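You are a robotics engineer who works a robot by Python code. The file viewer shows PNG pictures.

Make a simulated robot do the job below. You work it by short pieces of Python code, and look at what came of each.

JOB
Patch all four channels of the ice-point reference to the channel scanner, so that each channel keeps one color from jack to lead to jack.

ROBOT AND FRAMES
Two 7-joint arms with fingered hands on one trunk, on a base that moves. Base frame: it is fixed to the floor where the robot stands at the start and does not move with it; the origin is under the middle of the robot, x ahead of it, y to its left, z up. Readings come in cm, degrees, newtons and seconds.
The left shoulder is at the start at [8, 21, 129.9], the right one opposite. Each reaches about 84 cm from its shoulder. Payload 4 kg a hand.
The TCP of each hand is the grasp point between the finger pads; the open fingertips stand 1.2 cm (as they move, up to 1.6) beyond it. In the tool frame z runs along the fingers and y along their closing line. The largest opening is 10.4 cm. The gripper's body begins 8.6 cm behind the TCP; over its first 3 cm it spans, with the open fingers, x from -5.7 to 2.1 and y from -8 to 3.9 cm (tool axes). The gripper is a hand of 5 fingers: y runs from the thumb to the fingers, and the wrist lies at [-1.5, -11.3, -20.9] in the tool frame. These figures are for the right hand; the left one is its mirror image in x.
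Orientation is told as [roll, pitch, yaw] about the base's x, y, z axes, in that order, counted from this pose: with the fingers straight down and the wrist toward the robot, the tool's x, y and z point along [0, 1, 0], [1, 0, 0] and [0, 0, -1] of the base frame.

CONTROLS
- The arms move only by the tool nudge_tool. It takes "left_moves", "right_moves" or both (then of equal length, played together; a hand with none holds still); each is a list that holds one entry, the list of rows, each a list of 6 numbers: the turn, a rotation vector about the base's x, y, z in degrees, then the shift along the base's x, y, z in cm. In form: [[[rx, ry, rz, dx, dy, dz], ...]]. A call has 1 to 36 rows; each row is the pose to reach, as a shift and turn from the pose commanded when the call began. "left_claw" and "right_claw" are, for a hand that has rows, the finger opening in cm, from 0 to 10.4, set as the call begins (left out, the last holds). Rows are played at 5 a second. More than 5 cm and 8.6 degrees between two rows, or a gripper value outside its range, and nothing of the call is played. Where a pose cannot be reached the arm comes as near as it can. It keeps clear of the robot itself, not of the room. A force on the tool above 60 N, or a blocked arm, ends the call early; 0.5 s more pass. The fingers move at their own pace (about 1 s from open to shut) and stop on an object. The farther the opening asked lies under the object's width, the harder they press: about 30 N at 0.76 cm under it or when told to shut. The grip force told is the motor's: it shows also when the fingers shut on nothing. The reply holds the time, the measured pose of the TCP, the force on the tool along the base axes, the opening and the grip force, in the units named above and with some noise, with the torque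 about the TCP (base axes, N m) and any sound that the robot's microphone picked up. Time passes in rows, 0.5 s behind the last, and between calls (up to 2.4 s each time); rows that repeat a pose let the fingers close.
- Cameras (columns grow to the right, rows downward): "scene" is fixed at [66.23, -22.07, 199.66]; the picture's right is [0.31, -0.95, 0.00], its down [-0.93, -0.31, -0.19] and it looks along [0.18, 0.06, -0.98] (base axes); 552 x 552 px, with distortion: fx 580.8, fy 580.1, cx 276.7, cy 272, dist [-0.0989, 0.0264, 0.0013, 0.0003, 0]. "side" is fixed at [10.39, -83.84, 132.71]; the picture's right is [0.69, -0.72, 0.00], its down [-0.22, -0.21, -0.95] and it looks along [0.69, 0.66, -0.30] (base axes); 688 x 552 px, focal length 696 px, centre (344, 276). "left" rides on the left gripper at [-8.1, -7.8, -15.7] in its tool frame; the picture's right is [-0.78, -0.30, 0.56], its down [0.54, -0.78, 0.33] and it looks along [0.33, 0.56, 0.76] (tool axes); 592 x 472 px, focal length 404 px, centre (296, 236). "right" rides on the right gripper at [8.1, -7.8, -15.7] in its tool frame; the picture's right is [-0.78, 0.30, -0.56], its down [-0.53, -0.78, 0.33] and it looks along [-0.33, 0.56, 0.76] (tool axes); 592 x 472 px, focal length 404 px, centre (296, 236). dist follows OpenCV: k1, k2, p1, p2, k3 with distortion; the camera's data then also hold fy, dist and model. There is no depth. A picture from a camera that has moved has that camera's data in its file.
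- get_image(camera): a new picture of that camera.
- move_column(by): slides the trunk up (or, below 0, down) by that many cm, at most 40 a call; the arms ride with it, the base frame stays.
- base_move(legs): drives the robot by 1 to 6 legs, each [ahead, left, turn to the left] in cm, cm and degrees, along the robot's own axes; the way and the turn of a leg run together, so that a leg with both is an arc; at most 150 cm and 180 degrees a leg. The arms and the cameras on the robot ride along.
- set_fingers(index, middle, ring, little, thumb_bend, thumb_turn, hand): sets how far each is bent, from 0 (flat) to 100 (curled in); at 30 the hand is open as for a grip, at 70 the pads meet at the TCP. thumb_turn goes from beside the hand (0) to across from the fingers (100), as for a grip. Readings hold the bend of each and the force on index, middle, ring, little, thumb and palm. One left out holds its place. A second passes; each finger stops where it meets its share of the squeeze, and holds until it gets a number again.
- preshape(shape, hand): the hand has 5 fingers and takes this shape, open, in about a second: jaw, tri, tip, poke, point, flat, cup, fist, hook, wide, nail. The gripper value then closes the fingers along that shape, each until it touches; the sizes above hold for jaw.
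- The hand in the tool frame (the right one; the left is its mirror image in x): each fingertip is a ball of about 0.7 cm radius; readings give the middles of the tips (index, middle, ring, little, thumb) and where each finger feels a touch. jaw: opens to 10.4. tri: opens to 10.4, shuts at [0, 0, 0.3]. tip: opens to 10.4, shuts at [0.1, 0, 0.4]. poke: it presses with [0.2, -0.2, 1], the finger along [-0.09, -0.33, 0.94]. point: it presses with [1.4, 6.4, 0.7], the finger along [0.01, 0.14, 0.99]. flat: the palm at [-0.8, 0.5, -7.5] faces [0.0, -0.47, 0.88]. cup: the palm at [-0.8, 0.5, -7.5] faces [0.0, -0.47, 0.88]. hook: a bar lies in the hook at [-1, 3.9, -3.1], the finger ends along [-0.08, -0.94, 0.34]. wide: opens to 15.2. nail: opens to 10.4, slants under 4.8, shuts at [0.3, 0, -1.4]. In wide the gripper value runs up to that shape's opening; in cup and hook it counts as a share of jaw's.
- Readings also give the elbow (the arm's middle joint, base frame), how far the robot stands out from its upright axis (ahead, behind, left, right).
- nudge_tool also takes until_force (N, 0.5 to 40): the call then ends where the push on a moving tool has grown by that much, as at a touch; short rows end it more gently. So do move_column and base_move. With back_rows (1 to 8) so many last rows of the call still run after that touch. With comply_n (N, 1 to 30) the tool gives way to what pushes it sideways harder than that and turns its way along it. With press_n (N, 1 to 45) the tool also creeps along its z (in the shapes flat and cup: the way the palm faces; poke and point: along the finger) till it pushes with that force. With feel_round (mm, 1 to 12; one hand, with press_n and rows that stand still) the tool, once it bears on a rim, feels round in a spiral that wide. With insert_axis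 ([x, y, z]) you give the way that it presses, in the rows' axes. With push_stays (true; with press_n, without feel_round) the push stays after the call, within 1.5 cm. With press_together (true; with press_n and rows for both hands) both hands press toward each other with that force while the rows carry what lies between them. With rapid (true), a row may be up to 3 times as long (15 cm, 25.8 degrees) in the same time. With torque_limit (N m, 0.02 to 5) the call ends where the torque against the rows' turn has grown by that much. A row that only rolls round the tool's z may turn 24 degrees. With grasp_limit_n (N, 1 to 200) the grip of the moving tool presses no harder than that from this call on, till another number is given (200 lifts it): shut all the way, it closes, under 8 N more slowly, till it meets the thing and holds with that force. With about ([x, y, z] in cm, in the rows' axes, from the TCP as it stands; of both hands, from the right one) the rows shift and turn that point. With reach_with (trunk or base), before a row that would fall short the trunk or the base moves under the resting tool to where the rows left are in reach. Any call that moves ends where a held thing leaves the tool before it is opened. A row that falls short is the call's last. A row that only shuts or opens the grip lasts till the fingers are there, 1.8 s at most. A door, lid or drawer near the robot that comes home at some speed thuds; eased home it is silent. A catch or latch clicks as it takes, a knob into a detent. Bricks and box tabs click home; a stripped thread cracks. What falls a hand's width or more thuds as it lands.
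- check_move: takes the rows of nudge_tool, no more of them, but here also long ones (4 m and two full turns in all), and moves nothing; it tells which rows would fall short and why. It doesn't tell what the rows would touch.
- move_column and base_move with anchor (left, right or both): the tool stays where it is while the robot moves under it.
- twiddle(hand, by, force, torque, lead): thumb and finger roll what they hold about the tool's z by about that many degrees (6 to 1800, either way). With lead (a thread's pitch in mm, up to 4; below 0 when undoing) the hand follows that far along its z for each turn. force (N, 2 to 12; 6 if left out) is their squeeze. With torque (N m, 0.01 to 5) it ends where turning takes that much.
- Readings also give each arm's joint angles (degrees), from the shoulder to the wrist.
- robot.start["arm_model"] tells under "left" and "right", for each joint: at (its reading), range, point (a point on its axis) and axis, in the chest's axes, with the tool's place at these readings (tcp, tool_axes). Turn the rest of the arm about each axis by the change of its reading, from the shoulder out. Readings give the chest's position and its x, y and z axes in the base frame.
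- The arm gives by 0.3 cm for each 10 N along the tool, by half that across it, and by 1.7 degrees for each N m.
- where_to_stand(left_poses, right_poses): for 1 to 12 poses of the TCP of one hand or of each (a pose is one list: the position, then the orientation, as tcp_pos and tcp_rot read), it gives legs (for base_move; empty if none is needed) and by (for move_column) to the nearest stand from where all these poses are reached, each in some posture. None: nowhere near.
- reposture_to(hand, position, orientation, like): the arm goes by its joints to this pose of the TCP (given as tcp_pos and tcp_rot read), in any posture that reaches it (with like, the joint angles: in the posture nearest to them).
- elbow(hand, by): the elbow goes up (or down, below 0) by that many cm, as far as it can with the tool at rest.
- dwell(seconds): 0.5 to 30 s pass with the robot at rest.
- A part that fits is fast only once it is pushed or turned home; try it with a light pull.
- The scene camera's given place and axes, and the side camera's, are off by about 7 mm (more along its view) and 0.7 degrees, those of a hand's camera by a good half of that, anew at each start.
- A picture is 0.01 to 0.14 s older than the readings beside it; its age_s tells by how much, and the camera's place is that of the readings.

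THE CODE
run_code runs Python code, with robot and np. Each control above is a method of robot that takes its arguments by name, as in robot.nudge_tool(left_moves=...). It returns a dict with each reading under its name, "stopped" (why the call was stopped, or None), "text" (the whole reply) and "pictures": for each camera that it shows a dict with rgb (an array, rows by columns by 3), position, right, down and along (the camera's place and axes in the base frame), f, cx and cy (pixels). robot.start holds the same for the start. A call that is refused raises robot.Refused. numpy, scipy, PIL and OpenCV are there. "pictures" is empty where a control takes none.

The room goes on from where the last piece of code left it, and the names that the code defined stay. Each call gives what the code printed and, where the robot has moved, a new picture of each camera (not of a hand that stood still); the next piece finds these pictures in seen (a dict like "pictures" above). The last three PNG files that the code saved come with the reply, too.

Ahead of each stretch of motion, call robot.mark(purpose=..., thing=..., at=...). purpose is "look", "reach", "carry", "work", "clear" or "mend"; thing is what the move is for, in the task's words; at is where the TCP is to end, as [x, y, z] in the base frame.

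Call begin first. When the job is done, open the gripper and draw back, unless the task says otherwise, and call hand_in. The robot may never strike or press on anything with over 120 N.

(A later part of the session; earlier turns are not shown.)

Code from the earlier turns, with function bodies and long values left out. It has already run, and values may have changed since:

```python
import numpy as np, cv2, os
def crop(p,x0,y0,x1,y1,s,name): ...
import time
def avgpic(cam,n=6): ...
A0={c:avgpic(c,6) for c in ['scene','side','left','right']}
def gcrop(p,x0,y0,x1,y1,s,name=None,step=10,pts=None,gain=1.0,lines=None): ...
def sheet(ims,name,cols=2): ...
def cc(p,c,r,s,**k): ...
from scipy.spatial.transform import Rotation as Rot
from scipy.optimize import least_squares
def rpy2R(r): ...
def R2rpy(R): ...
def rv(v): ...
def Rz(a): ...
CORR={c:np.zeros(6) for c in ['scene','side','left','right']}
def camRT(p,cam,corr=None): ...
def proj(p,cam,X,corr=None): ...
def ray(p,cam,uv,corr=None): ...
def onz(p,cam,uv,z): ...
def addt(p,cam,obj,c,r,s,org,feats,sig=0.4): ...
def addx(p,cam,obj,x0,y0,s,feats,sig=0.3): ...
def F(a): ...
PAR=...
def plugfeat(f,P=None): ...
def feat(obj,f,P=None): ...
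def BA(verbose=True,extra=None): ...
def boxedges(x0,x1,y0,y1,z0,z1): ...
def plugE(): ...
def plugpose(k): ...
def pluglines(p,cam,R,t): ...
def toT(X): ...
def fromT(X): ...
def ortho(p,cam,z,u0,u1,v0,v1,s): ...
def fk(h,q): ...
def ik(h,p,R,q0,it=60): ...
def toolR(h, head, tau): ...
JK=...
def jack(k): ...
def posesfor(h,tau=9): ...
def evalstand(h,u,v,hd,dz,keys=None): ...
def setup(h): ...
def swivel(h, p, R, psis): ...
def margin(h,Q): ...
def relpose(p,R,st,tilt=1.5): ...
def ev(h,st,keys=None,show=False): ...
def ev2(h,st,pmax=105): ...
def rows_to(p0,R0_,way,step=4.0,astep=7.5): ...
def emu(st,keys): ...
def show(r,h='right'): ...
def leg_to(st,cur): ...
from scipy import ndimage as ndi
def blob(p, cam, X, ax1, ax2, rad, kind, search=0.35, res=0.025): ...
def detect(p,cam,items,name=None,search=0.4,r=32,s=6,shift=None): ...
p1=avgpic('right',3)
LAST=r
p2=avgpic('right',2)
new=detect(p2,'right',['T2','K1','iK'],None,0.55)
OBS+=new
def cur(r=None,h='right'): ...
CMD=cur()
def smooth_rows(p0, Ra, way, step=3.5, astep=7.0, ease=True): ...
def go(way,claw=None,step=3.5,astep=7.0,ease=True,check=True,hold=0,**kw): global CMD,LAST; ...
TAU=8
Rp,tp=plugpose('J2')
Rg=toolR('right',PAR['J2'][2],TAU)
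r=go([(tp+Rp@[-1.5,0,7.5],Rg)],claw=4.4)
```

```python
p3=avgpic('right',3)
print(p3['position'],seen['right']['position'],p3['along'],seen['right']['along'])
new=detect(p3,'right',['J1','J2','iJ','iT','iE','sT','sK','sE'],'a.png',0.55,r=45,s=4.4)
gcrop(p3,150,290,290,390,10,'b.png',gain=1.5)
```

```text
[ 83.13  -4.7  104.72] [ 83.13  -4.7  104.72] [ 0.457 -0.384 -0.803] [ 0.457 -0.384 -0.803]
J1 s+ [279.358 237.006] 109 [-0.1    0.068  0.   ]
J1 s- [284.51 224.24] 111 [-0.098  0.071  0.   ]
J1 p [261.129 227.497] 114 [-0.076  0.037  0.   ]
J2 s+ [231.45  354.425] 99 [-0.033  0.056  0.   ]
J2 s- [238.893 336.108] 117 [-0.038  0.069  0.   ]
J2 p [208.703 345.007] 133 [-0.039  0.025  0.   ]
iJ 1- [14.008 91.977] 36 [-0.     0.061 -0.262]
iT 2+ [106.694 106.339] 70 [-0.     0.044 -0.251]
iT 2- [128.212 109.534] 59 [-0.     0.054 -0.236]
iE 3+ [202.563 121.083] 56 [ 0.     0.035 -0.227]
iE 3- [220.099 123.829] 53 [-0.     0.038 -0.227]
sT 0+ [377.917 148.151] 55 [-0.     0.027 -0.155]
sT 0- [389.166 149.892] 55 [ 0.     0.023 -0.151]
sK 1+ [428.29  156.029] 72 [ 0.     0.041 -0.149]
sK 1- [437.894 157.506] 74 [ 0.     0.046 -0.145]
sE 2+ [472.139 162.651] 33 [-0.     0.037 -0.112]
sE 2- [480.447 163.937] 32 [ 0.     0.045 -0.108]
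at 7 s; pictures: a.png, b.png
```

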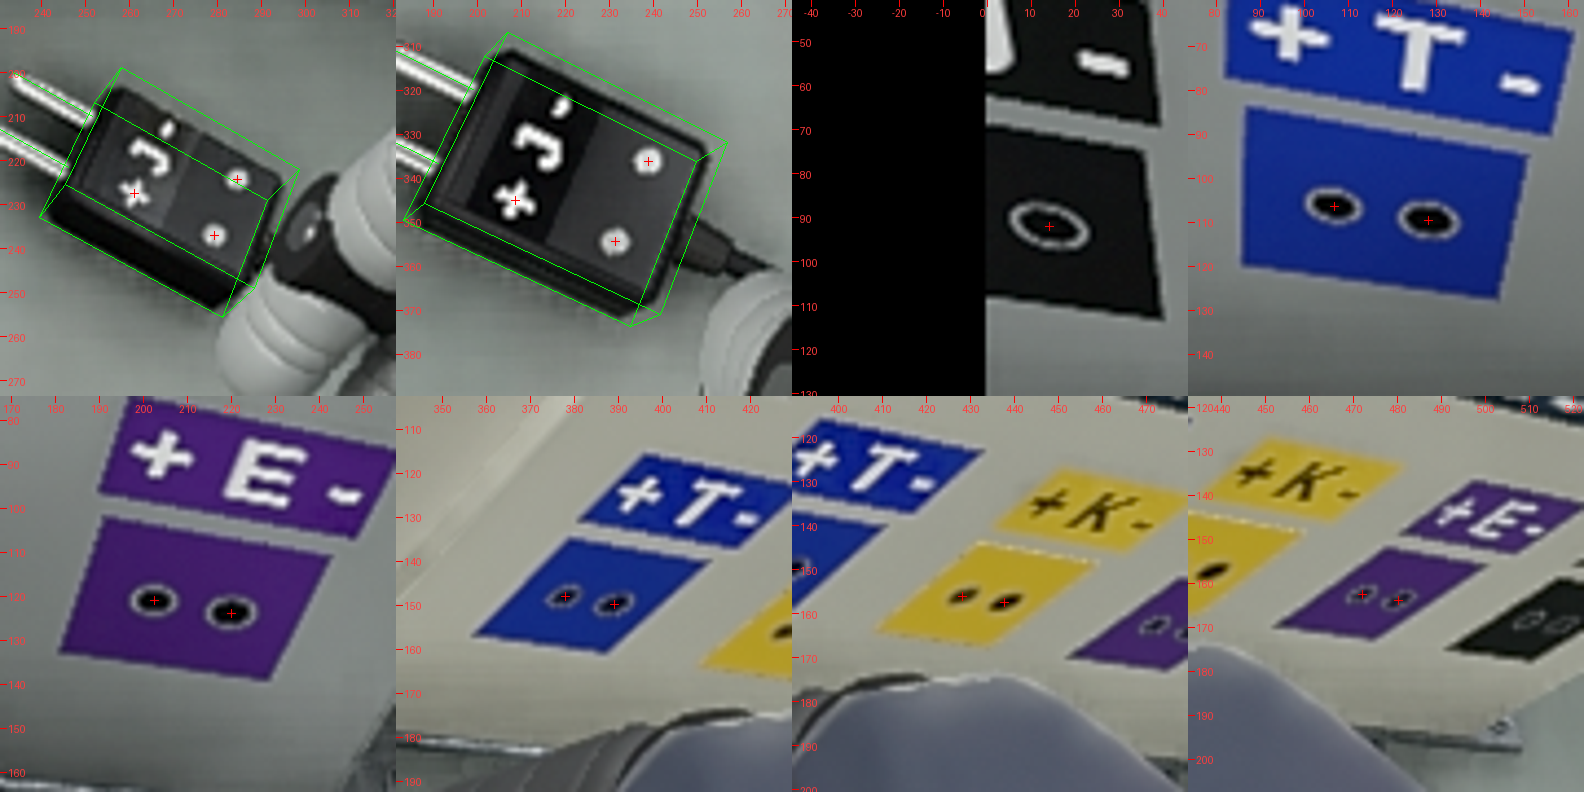

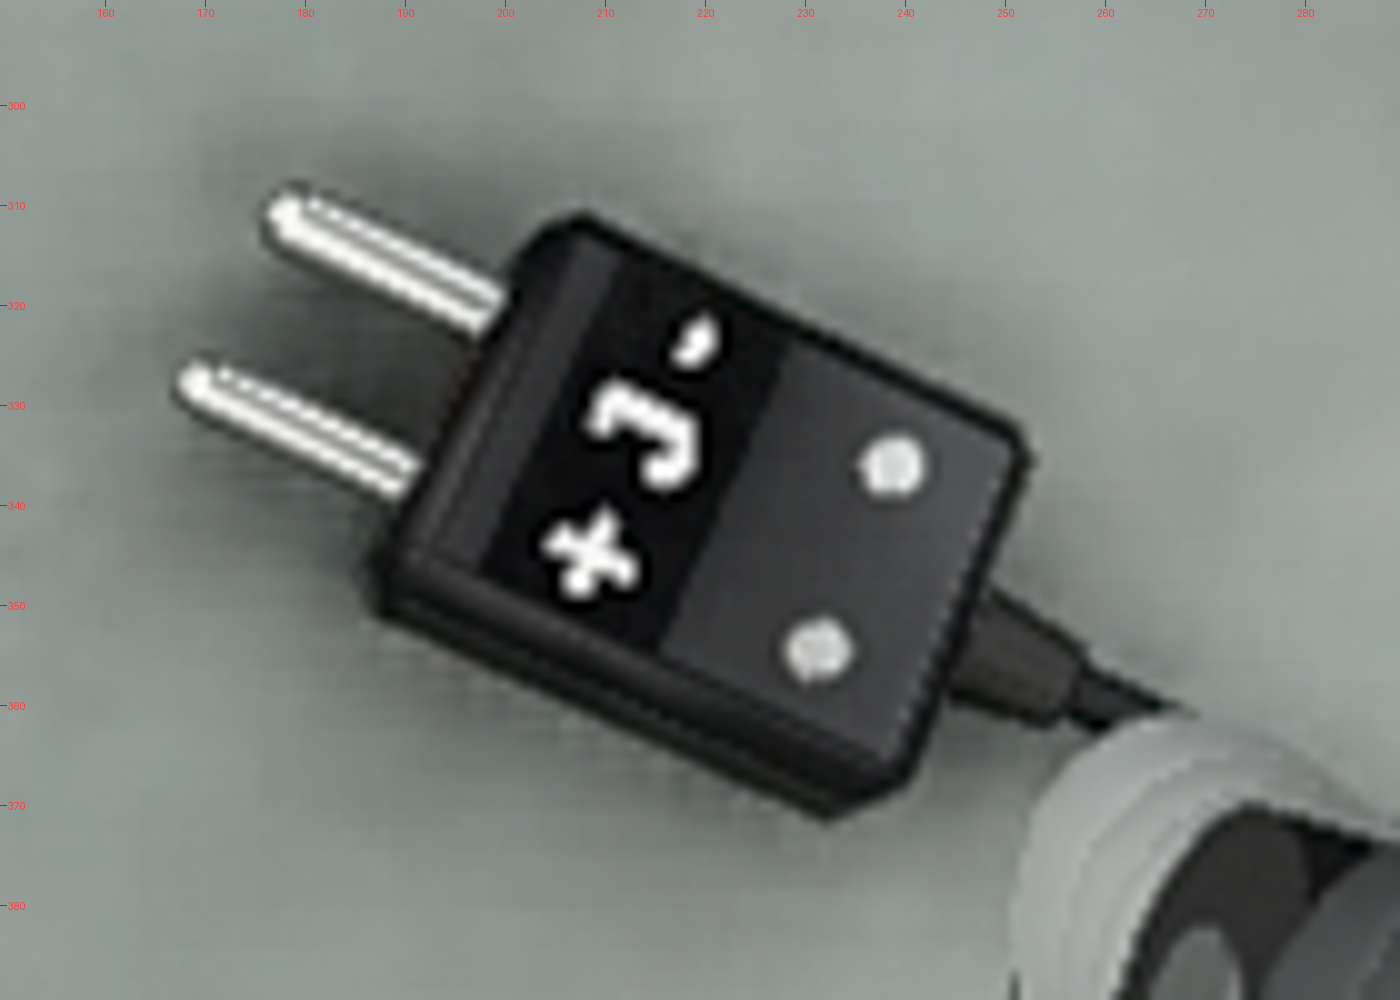

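```python
OBS+=new
OBS+=[(p3,'right','J2','t+',np.array([166.8,326.9]),0.6),(p3,'right','J2','t-',np.array([175.8,309.7]),0.6)]
PAR['plus']=np.array([0.68]*4)
PAR['odo']=np.zeros(3)
_feat=feat
def plugfeat(f,P=None,typ='J'):
    P=P or PAR;g=P['plug']
    return np.array({'s+':(g[0],g[1],g[6]),'s-':(g[0],-g[1],g[6]),'p':(g[2],P['plus']['JKTE'.index(typ)],g[6]),'t+':(g[4],g[5],0),'t-':(g[4],-g[5],0)}[f])
def feat(obj,f,P=None):
    P=P or PAR
    if obj in('ice','scn'): return _feat(obj,f,P)
    o=P[obj];return np.array([o[0],o[1],P['zt'][0]+P['plug'][6]])+Rz(o[2])@plugfeat(f,P,obj[0])
PICS={}
def BA(verbose=True,extra=None,showkeys=None):
    groups={}
    for o in OBS: groups.setdefault((id(o[0]),o[1]),[]).append(o)
    for (i,cam),os_ in groups.items():
        if cam in('left','right') and f'n{i}' not in PAR: PAR[f'n{i}']=np.zeros(6)
    keys=list(PAR);sizes=[len(PAR[k]) for k in keys];x0=np.concatenate([PAR[k] for k in keys])
    def un(x):
        o={};i=0
        for k,n in zip(keys,sizes): o[k]=x[i:i+n];i+=n
        return o
    G=[(i,cam,os_,np.array([o[4] for o in os_]),np.array([o[5] for o in os_])[:,None]) for (i,cam),os_ in groups.items()]
    def res(x):
        P=un(x);corr={c:P['c_'+c] for c in CORR};r=[];cache={}
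        for i,cam,os_,uv,sg in G:
            for o in os_:
                if (o[2],o[3]) not in cache: cache[o[2],o[3]]=feat(o[2],o[3],P)
            X=np.array([cache[o[2],o[3]] for o in os_]);cr=corr
            if cam in('left','right'):
                n=P[f'n{i}'];cr={cam:corr[cam]+n};r.append(n/np.array([.06]*3+[.04]*3))
                if os_[0][0] is A0['left'] or os_[0][0] is A0['right']: X=X@Rz(P['odo'][2]).T+[P['odo'][0],P['odo'][1],0]
            r.append(((proj(os_[0][0],cam,X,cr)-uv)/sg).ravel())
        for c in CORR:
            s=(0.45,0.45) if c in('scene','side') else (0.25,0.25)
            sg=np.array([s[0]]*3+[s[1]]*3);sg[5]*=1.6
            r.append(corr[c]/sg)
        r.append([(P['plug'][0]+0.9)/0.001,(P['plug'][6]-0.635)/0.01,(P['plug'][3]-0.68)/0.1]);r.append(P['odo']/[0.3,0.3,0.2])
        if extra: r.append(extra(P))
        return np.concatenate(r)
    s=least_squares(res,x0,loss='soft_l1',f_scale=2.0,max_nfev=12)
    P=un(s.x);sd_=un(np.sqrt(np.diag(np.linalg.pinv(s.jac.T@s.jac))))
    for k in keys: PAR[k]=P[k].copy()
    for c in CORR: CORR[c]=PAR['c_'+c]
    if verbose:
        print('rms',np.sqrt(np.mean(s.fun**2)))
        for k in keys:
            if showkeys is None or k in showkeys: print(k,PAR[k],'+-',sd_[k])
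    return s
t=time.time();s=BA();print(time.time()-t)
for k in JK: print(k,jack(k))
```

```text
rms 0.49852084478539055
zt [79.655] +- [0.262]
plug [-0.9    0.598  0.605  0.68   3.189  0.571  0.631] +- [0.001 0.006 0.012 0.1   0.021 0.016 0.01 ]
box [ 5.402  1.12   5.465 11.937 16.002 13.349 14.462 -0.228  0.154] +- [0.017 0.011 0.035 0.066 0.13  0.105 0.095 0.107 0.113]
c_scene [ 0.005 -0.201  0.469 -0.599 -0.122 -0.477] +- [0.176 0.184 0.138 0.392 0.374 0.324]
c_side [ 0.141 -0.383 -0.203 -0.301  0.48  -0.345] +- [0.076 0.148 0.06  0.29  0.257 0.276]
c_left [-0.162  0.207  0.43   0.286  0.17  -0.258] +- [0.17  0.137 0.152 0.179 0.168 0.222]
c_right [ 0.119 -0.425 -0.094 -0.008 -0.224 -0.199] +- [0.121 0.093 0.125 0.131 0.119 0.213]
T1 [ 88.992   5.594 -51.802] +- [0.125 0.109 0.826]
T2 [ 81.921   0.039 -52.257] +- [0.106 0.093 0.703]
K1 [ 65.897   7.271 114.489] +- [0.1   0.101 0.56 ]
K2 [ 57.67    3.602 114.193] +- [0.097 0.101 0.538]
J1 [ 97.325 -13.842  72.266] +- [0.128 0.096 0.848]
J2 [ 88.747 -11.086  72.063] +- [0.109 0.085 0.387]
E1 [ 99.322 -32.126 -26.997] +- [0.137 0.113 1.08 ]
E2 [ 95.384 -40.218 -26.638] +- [0.135 0.12  1.067]
ice [99.304  0.105 12.372] +- [0.139 0.108 0.172]
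scn [105.745 -29.207  12.413] +- [0.148 0.117 0.185]
plus [0.656 0.677 0.691 0.691] +- [0.02  0.018 0.027 0.042]
odo [ 0.026  0.075 -0.102] +- [0.149 0.174 0.088]
n140640287111680 [-0.009  0.011  0.019  0.006  0.004 -0.002] +- [0.059 0.059 0.06  0.04  0.04  0.04 ]
n140640287106688 [ 0.008 -0.016 -0.018 -0.001 -0.005  0.005] +- [0.056 0.055 0.057 0.039 0.04  0.039]
n140640116203712 [ 0.001 -0.055 -0.018 -0.024  0.006  0.018] +- [0.049 0.055 0.049 0.038 0.035 0.035]
n140640205488384 [ 0.013  0.06  -0.011  0.038 -0.006 -0.041] +- [0.051 0.058 0.05  0.041 0.035 0.035]
n140640116245056 [-0.015 -0.005  0.041 -0.009 -0.001  0.012] +- [0.058 0.055 0.055 0.039 0.039 0.038]
1.3716368675231934
iK [97.568  8.019 85.12 ]
iJ [98.725  2.743 85.12 ]
iT [99.883 -2.533 85.12 ]
iE [101.04   -7.809  85.12 ]
sT [104.003 -21.294  85.12 ]
sK [105.164 -26.569  85.12 ]
sE [106.325 -31.844  85.12 ]
sJ [107.487 -37.12   85.12 ]
at 7 s; pictures: none, as the robot has not moved
```

```python
GX=-0.45
Rp,tp=plugpose('J2');Rg=toolR('right',PAR['J2'][2],TAU)
g=tp+Rp@[GX,0,0];zt=PAR['zt'][0]
r=go([(np.r_[g[:2],zt+3.5],Rg),(np.r_[g[:2],zt+1.9],Rg)],claw=3.7,step=2.5)
r=go([(np.r_[g[:2],zt+0.6],Rg)],step=0.2,ease=False,until_force=2.5)
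print(r['text'][:300])
```

```text
rows 4 err [-0.008  0.154  0.095] [-0.095  0.031 -0.263]
t 9.2 stopped None
 tcp [ 88.6  -11.36  81.65] T [-12.918  -8.897  81.65 ] rot [7.9, 0.0, -18.2] F [0.4, 0.5, -0.7] M [-0.02, 0.0, 0.02]
 grip 3.39 0.1 ff [0.0, 0.1, 0.1, 0.1, 0.1, 0.1] bend [56.0, 56.0, 95.0, 96.0, 58.0, 100.0]
 tips [[0.78, 2.47, 0.48], [-0.89, 2.57, 0.44], [-2.55, -0.73, -5.61], [-3.63, -0.71, -6.22], [-0.03, -2.61, 0.26]]
 q [11.7, -2.0, 23.0, 103.8, -7.8, -65.2, 26.9] elbow [47.22, -14.73, 94.07]
 base [30.84, -3.52, 39.5] chest [30.97, -2.86, 123.94] [0.771, 0.6369, -0.0022] left [70.65, 38.13, 93.33]
rows 7 err [-0.098  0.074  1.195] [-0.126 -0.064 -0.263]
t 10.6 stopped stopped in row 4 (right hand): the force on the tool changed by as much as was asked; the commanded pose now lies on the row's line, as far along as the tool got
 tcp [ 88.51 -11.44  81.45] T [-13.023  -8.956  81.45 ] rot [7.9, -0.1, -18.2] F [0.7, 0.3, 2.0] M [0.0, -0.01, -0.01]
 grip 3.41 0.1 ff [0.1, 1.0, 0.1, 0.0, 0.0, 0.0] bend [56.0, 55.0, 95.0, 96.0, 58.0, 100.0]
 tips [[0.78, 2.47, 0.48], [-0.89, 2.57, 0.44], [-2.55, -0.73, -5.61], [-3.63, -0.71, -6.22], [-0.03, -2.61, 0.26]]
 q [11.7, -2.2, 22.9, 103.5, -7.9, -64.6, 27.1] elbow [47.56, -14.79, 93.75]
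 base [30.84, -3.52, 39.5] chest [30.95, -2.86, 123.94] [0.771, 0.6369, -0.0021] left [70.64, 38.13, 93.33]
time: 10.6
left_tcp_pos: [70.64, 38.13, 93.33]
left_tcp_rot: [0.1, 1.9, 39.9]
left_ft_force: [-0.6, 0.6, 0.1]
left_torque: [-0.01, 0.01, 0.0]
left_grip_width: 10.39
left_grasp_force: 0.0
left_shape: jaw
left_bend: [30.0, 30.0, 30.0, 30.0, 30.0, 97.0]
left_finger forces: [0.1, 0.1, 0.1, 0.0, 0.0, 0.1
at 11 s; pictures: scene, right, side
```

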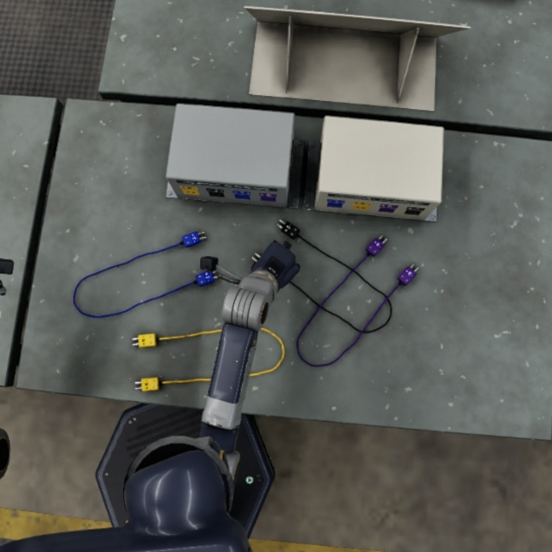

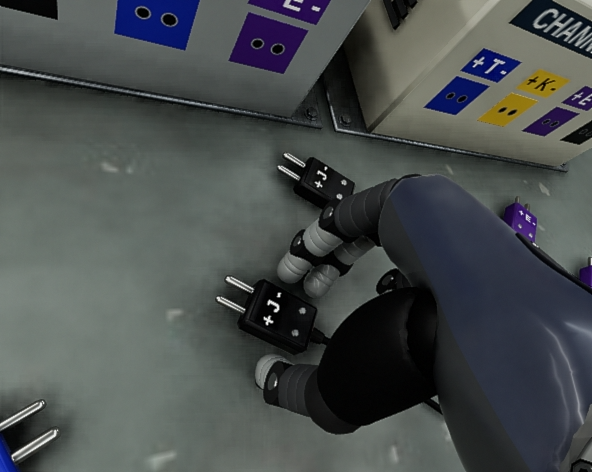

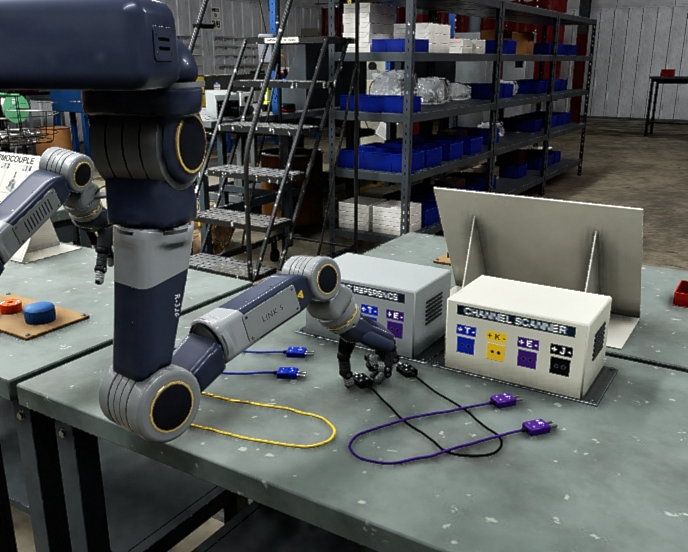

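```python
p4=avgpic('right',3)
new=detect(p4,'right',['J1','J2','iT','iE','sT','sK','sE'],'a.png',0.55,r=45,s=4.4)
OBS+=new
ztp=lambda P:[(P['zt'][0]-80.02)/0.08]
s=BA(extra=ztp,showkeys=['zt','plug','box','c_right','J2','J1','ice','scn'])
p,R=cur()
tips=np.array(LAST['right_fingertips'])@R.T+p
Rp,tp=plugpose('J2');print('tips in plug frame\n',(tips-tp)@Rp)
gcrop(p4,200,200,420,440,5,'b.png',gain=1.5,pts=proj(p4,'right',tips),lines=pluglines(p4,'right',Rp,tp))
gcrop(seen['side'],320,320,430,400,10,'c.png',gain=1.5,pts=proj(seen['side'],'side',tips))
```

```text
J1 s+ [338.916 196.161] 107 [-0.197  0.1    0.   ]
J1 s- [343.514 182.148] 101 [-0.201  0.098  0.   ]
J1 p [318.205 183.869] 117 [-0.169  0.067  0.   ]
J2 s+ [294.99 332.57] 73 [-0.167  0.064  0.   ]
J2 s- [302.191 310.313] 82 [-0.157  0.065  0.   ]
J2 p [267.728 319.795] 129 [-0.158  0.048  0.   ]
iT 2+ [142.572  12.365] 77 [ 0.     0.065 -0.113]
iT 2- [168.647  19.172] 62 [ 0.     0.071 -0.104]
iE 3+ [257.056  43.319] 59 [-0.     0.018 -0.129]
iE 3- [277.173  48.694] 51 [ 0.     0.015 -0.128]
sT 0+ [450.065  95.36 ] 60 [ 0.    -0.094 -0.163]
sT 0- [461.61   98.509] 54 [ 0.    -0.101 -0.169]
sK 1+ [502.137 109.417] 83 [ 0.    -0.143 -0.179]
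sK 1- [511.773 112.068] 73 [ 0.    -0.154 -0.187]
sE 2+ [545.749 121.17 ] 37 [-0.    -0.177 -0.194]
sE 2- [553.991 123.403] 38 [ 0.    -0.195 -0.198]
rms 0.5079404128032174
zt [79.986] +- [0.079]
plug [-0.9    0.599  0.599  0.68   3.184  0.57   0.63 ] +- [0.001 0.006 0.01  0.1   0.019 0.016 0.01 ]
box [ 5.394  1.115  5.455 11.921 15.975 13.333 14.445 -0.223  0.147] +- [0.013 0.009 0.032 0.062 0.126 0.102 0.091 0.106 0.112]
c_right [ 0.095 -0.378 -0.174  0.053 -0.387 -0.461] +- [0.116 0.08  0.121 0.079 0.103 0.098]
J1 [ 97.244 -13.733  72.156] +- [0.094 0.09  0.66 ]
J2 [ 88.679 -10.995  72.149] +- [0.083 0.08  0.36 ]
ice [99.22   0.196 12.411] +- [0.106 0.098 0.165]
scn [105.668 -29.074  12.448] +- [0.108 0.109 0.166]
tips in plug frame
 [[ 0.348 -2.451  0.47 ]
 [-1.312 -2.542  0.281]
 [-3.767  0.783  6.039]
 [-4.921  0.771  6.495]
 [-0.453  2.634  0.568]]
at 11 s; pictures: a.png, b.png, c.png
```

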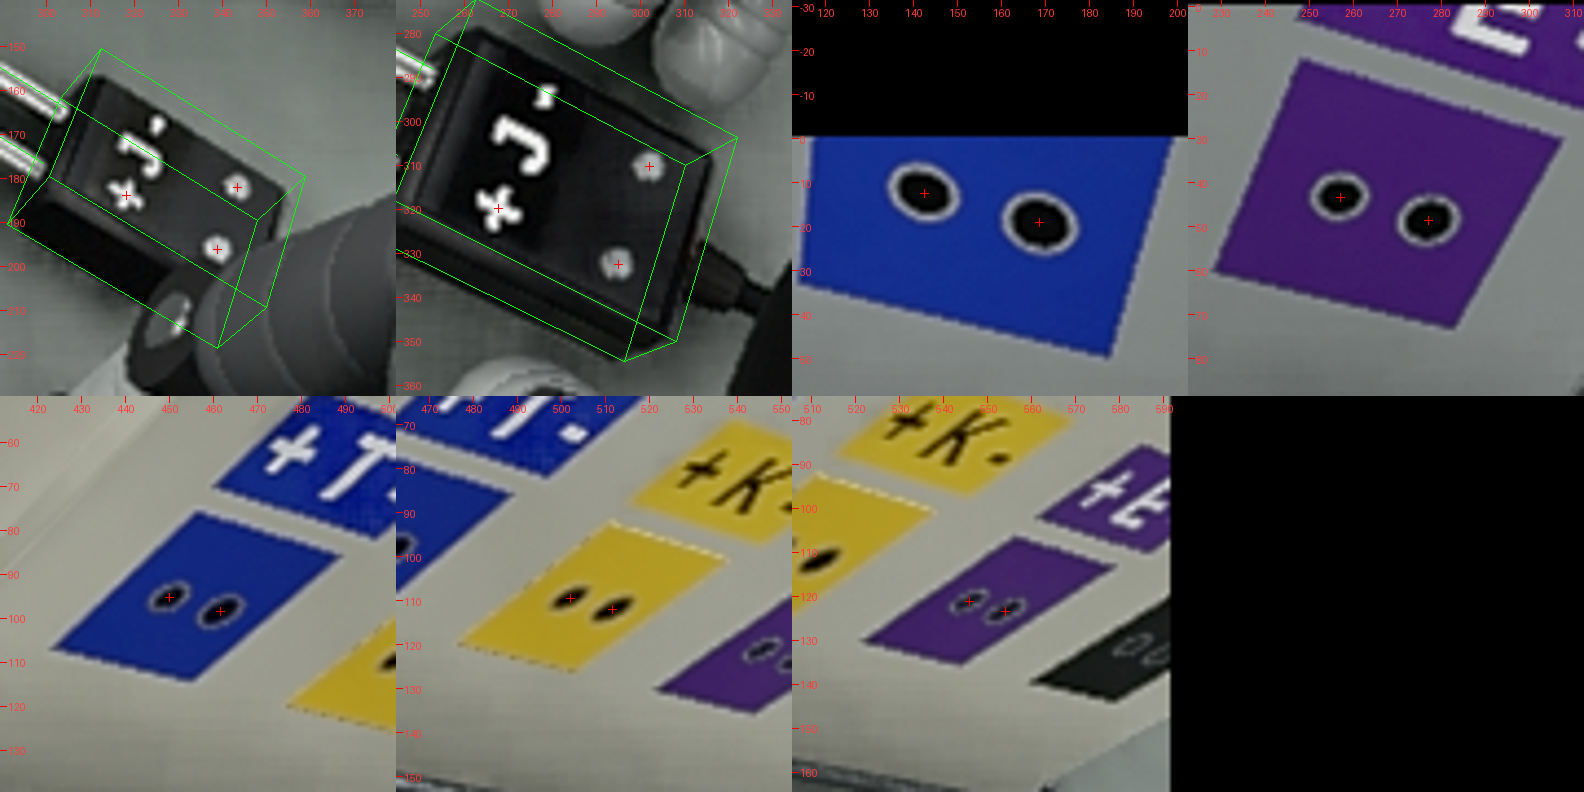

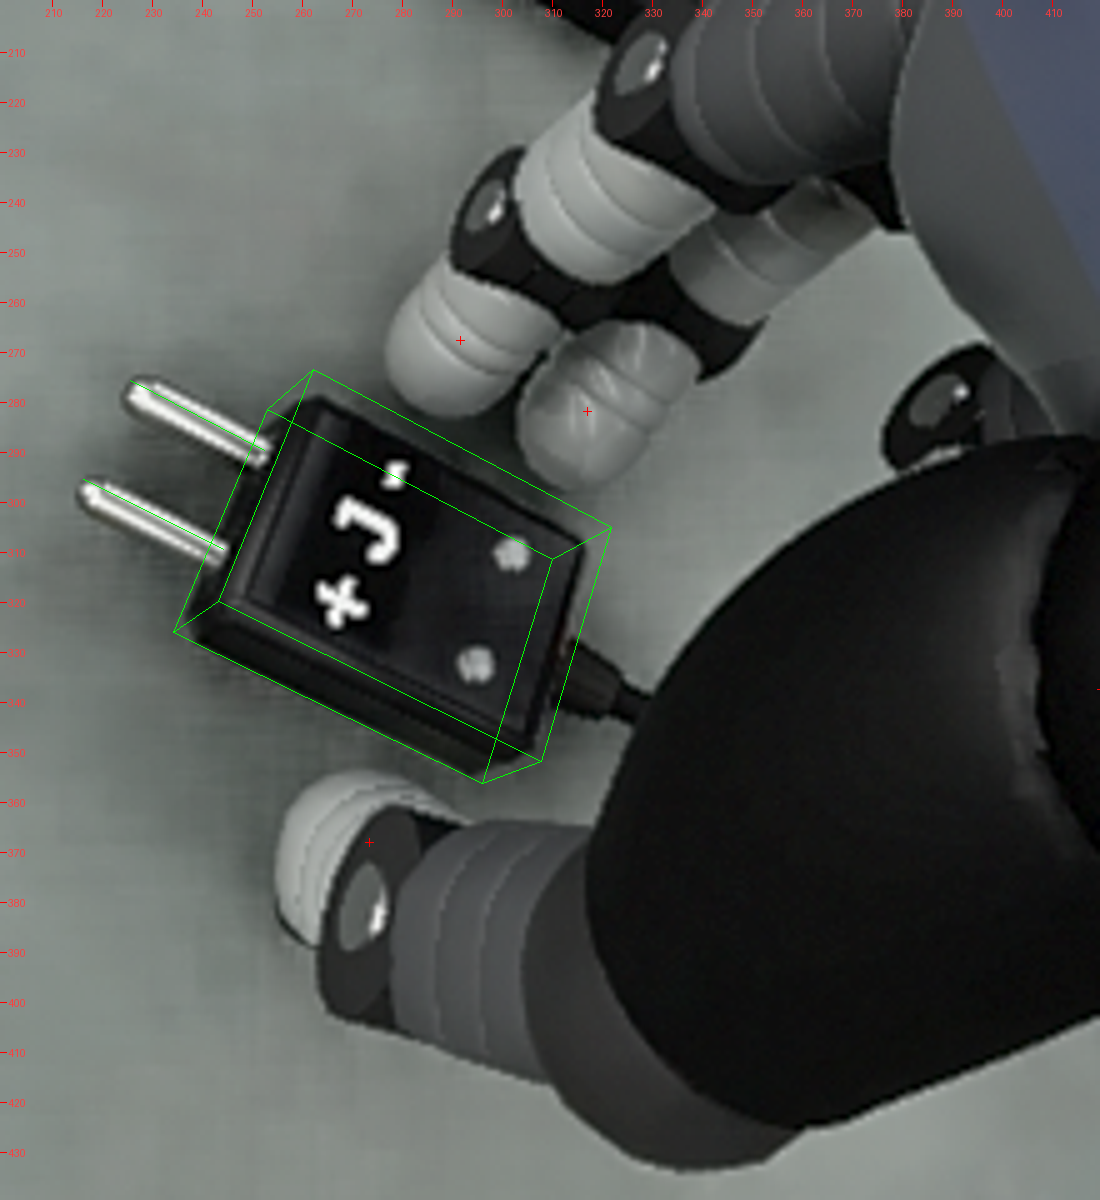

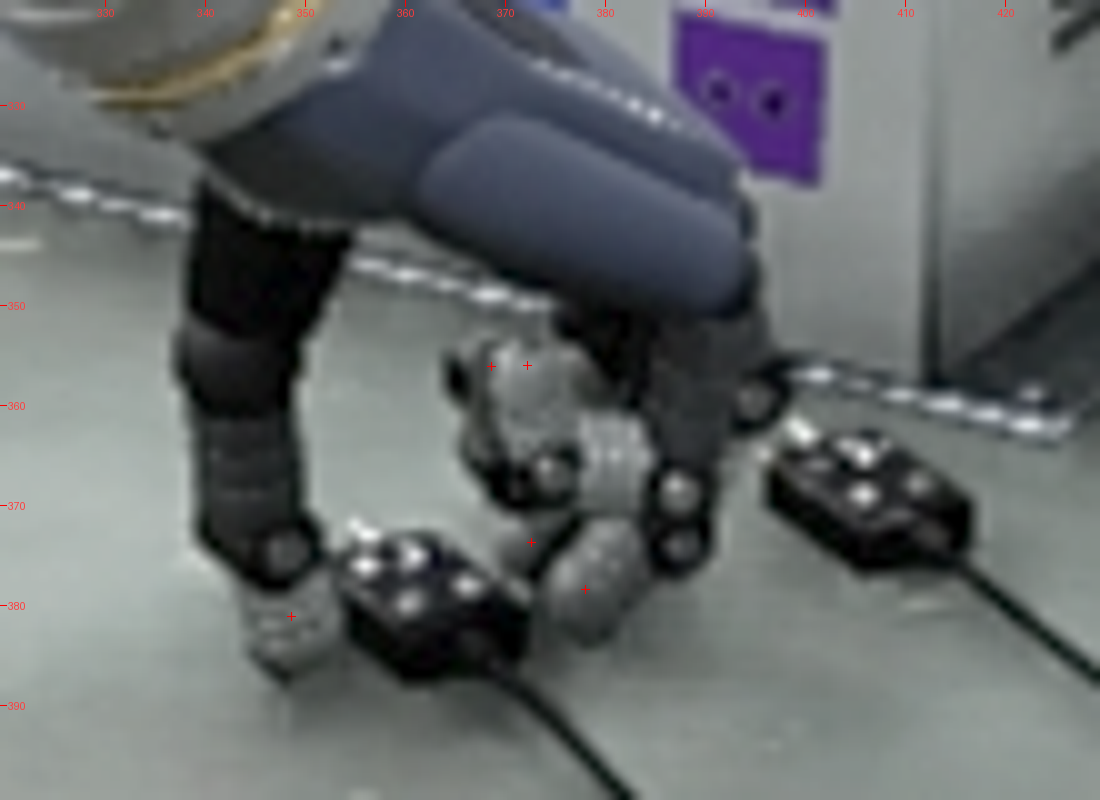

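```python
ROLL=-2.5
def graspR(head,tau=None,roll=None): return Rz(head)@rv([ROLL if roll is None else roll,0,0])@toolR('right',0,TAU if tau is None else tau)
Rg=graspR(PAR['J2'][2]);g=tp+Rp@[GX,0,0]
r=go([(np.r_[g[:2],81.38],Rg)],claw=0,ease=False,hold=3,check=False)
```

```text
rows 4 err [ 0.009 -0.046 -0.07 ] [0.312 0.32  0.159]
t 11.8 stopped None
 tcp [ 88.55 -11.47  81.31] T [-12.928  -9.1    81.31 ] rot [8.2, -2.1, -17.7] F [0.4, -0.4, 0.0] M [0.01, -0.03, 0.0]
 grip 1.7 29.4 ff [15.1, 13.6, 0.1, 0.0, 29.4, 0.0] bend [64.0, 63.0, 97.0, 98.0, 62.0, 100.0]
 tips [[1.1, 1.46, 0.39], [-0.82, 1.62, 0.36], [-2.51, -0.73, -5.88], [-3.62, -0.78, -6.4], [-0.11, -1.9, 0.29]]
 q [11.3, -4.0, 22.4, 103.9, -8.3, -61.4, 28.1] elbow [46.5, -15.53, 94.09]
 base [30.84, -3.52, 39.5] chest [30.96, -2.86, 123.94] [0.7709, 0.6369, -0.0022] left [70.65, 38.14, 93.32]
at 12 s; pictures: scene, right, side
```

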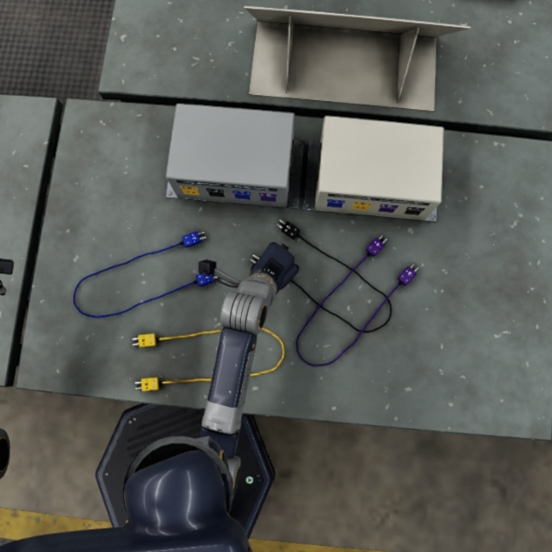

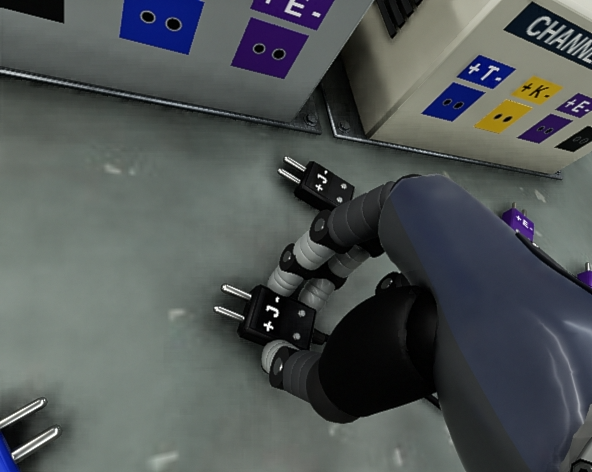

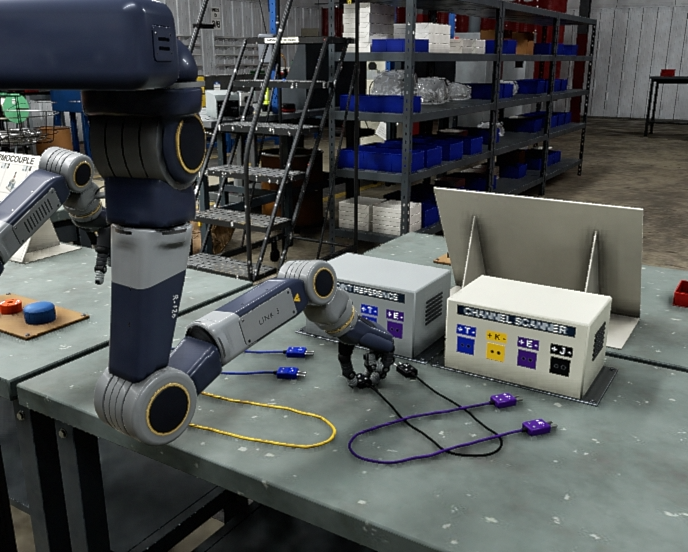

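```python
p5=avgpic('right',3)
p,R=cur()
tips=np.array(LAST['right_fingertips'])@R.T+p
print((tips-tp)@Rp)
gcrop(p5,200,250,350,400,8,'b.png',gain=1.6,pts=proj(p5,'right',tips),lines=pluglines(p5,'right',Rp,tp))
sd5=avgpic('side',3)
gcrop(sd5,330,345,400,400,16,'c.png',gain=1.7,pts=proj(sd5,'side',tips),lines=pluglines(sd5,'side',Rp,tp))
gcrop(p4,200,250,350,400,8,'a.png',gain=1.6)
```

```text
[[ 0.657 -1.487  0.519]
 [-1.247 -1.661  0.281]
 [-3.817  0.898  6.126]
 [-4.99   0.958  6.48 ]
 [-0.564  1.865  0.322]]
at 12 s; pictures: b.png, c.png, a.png
```

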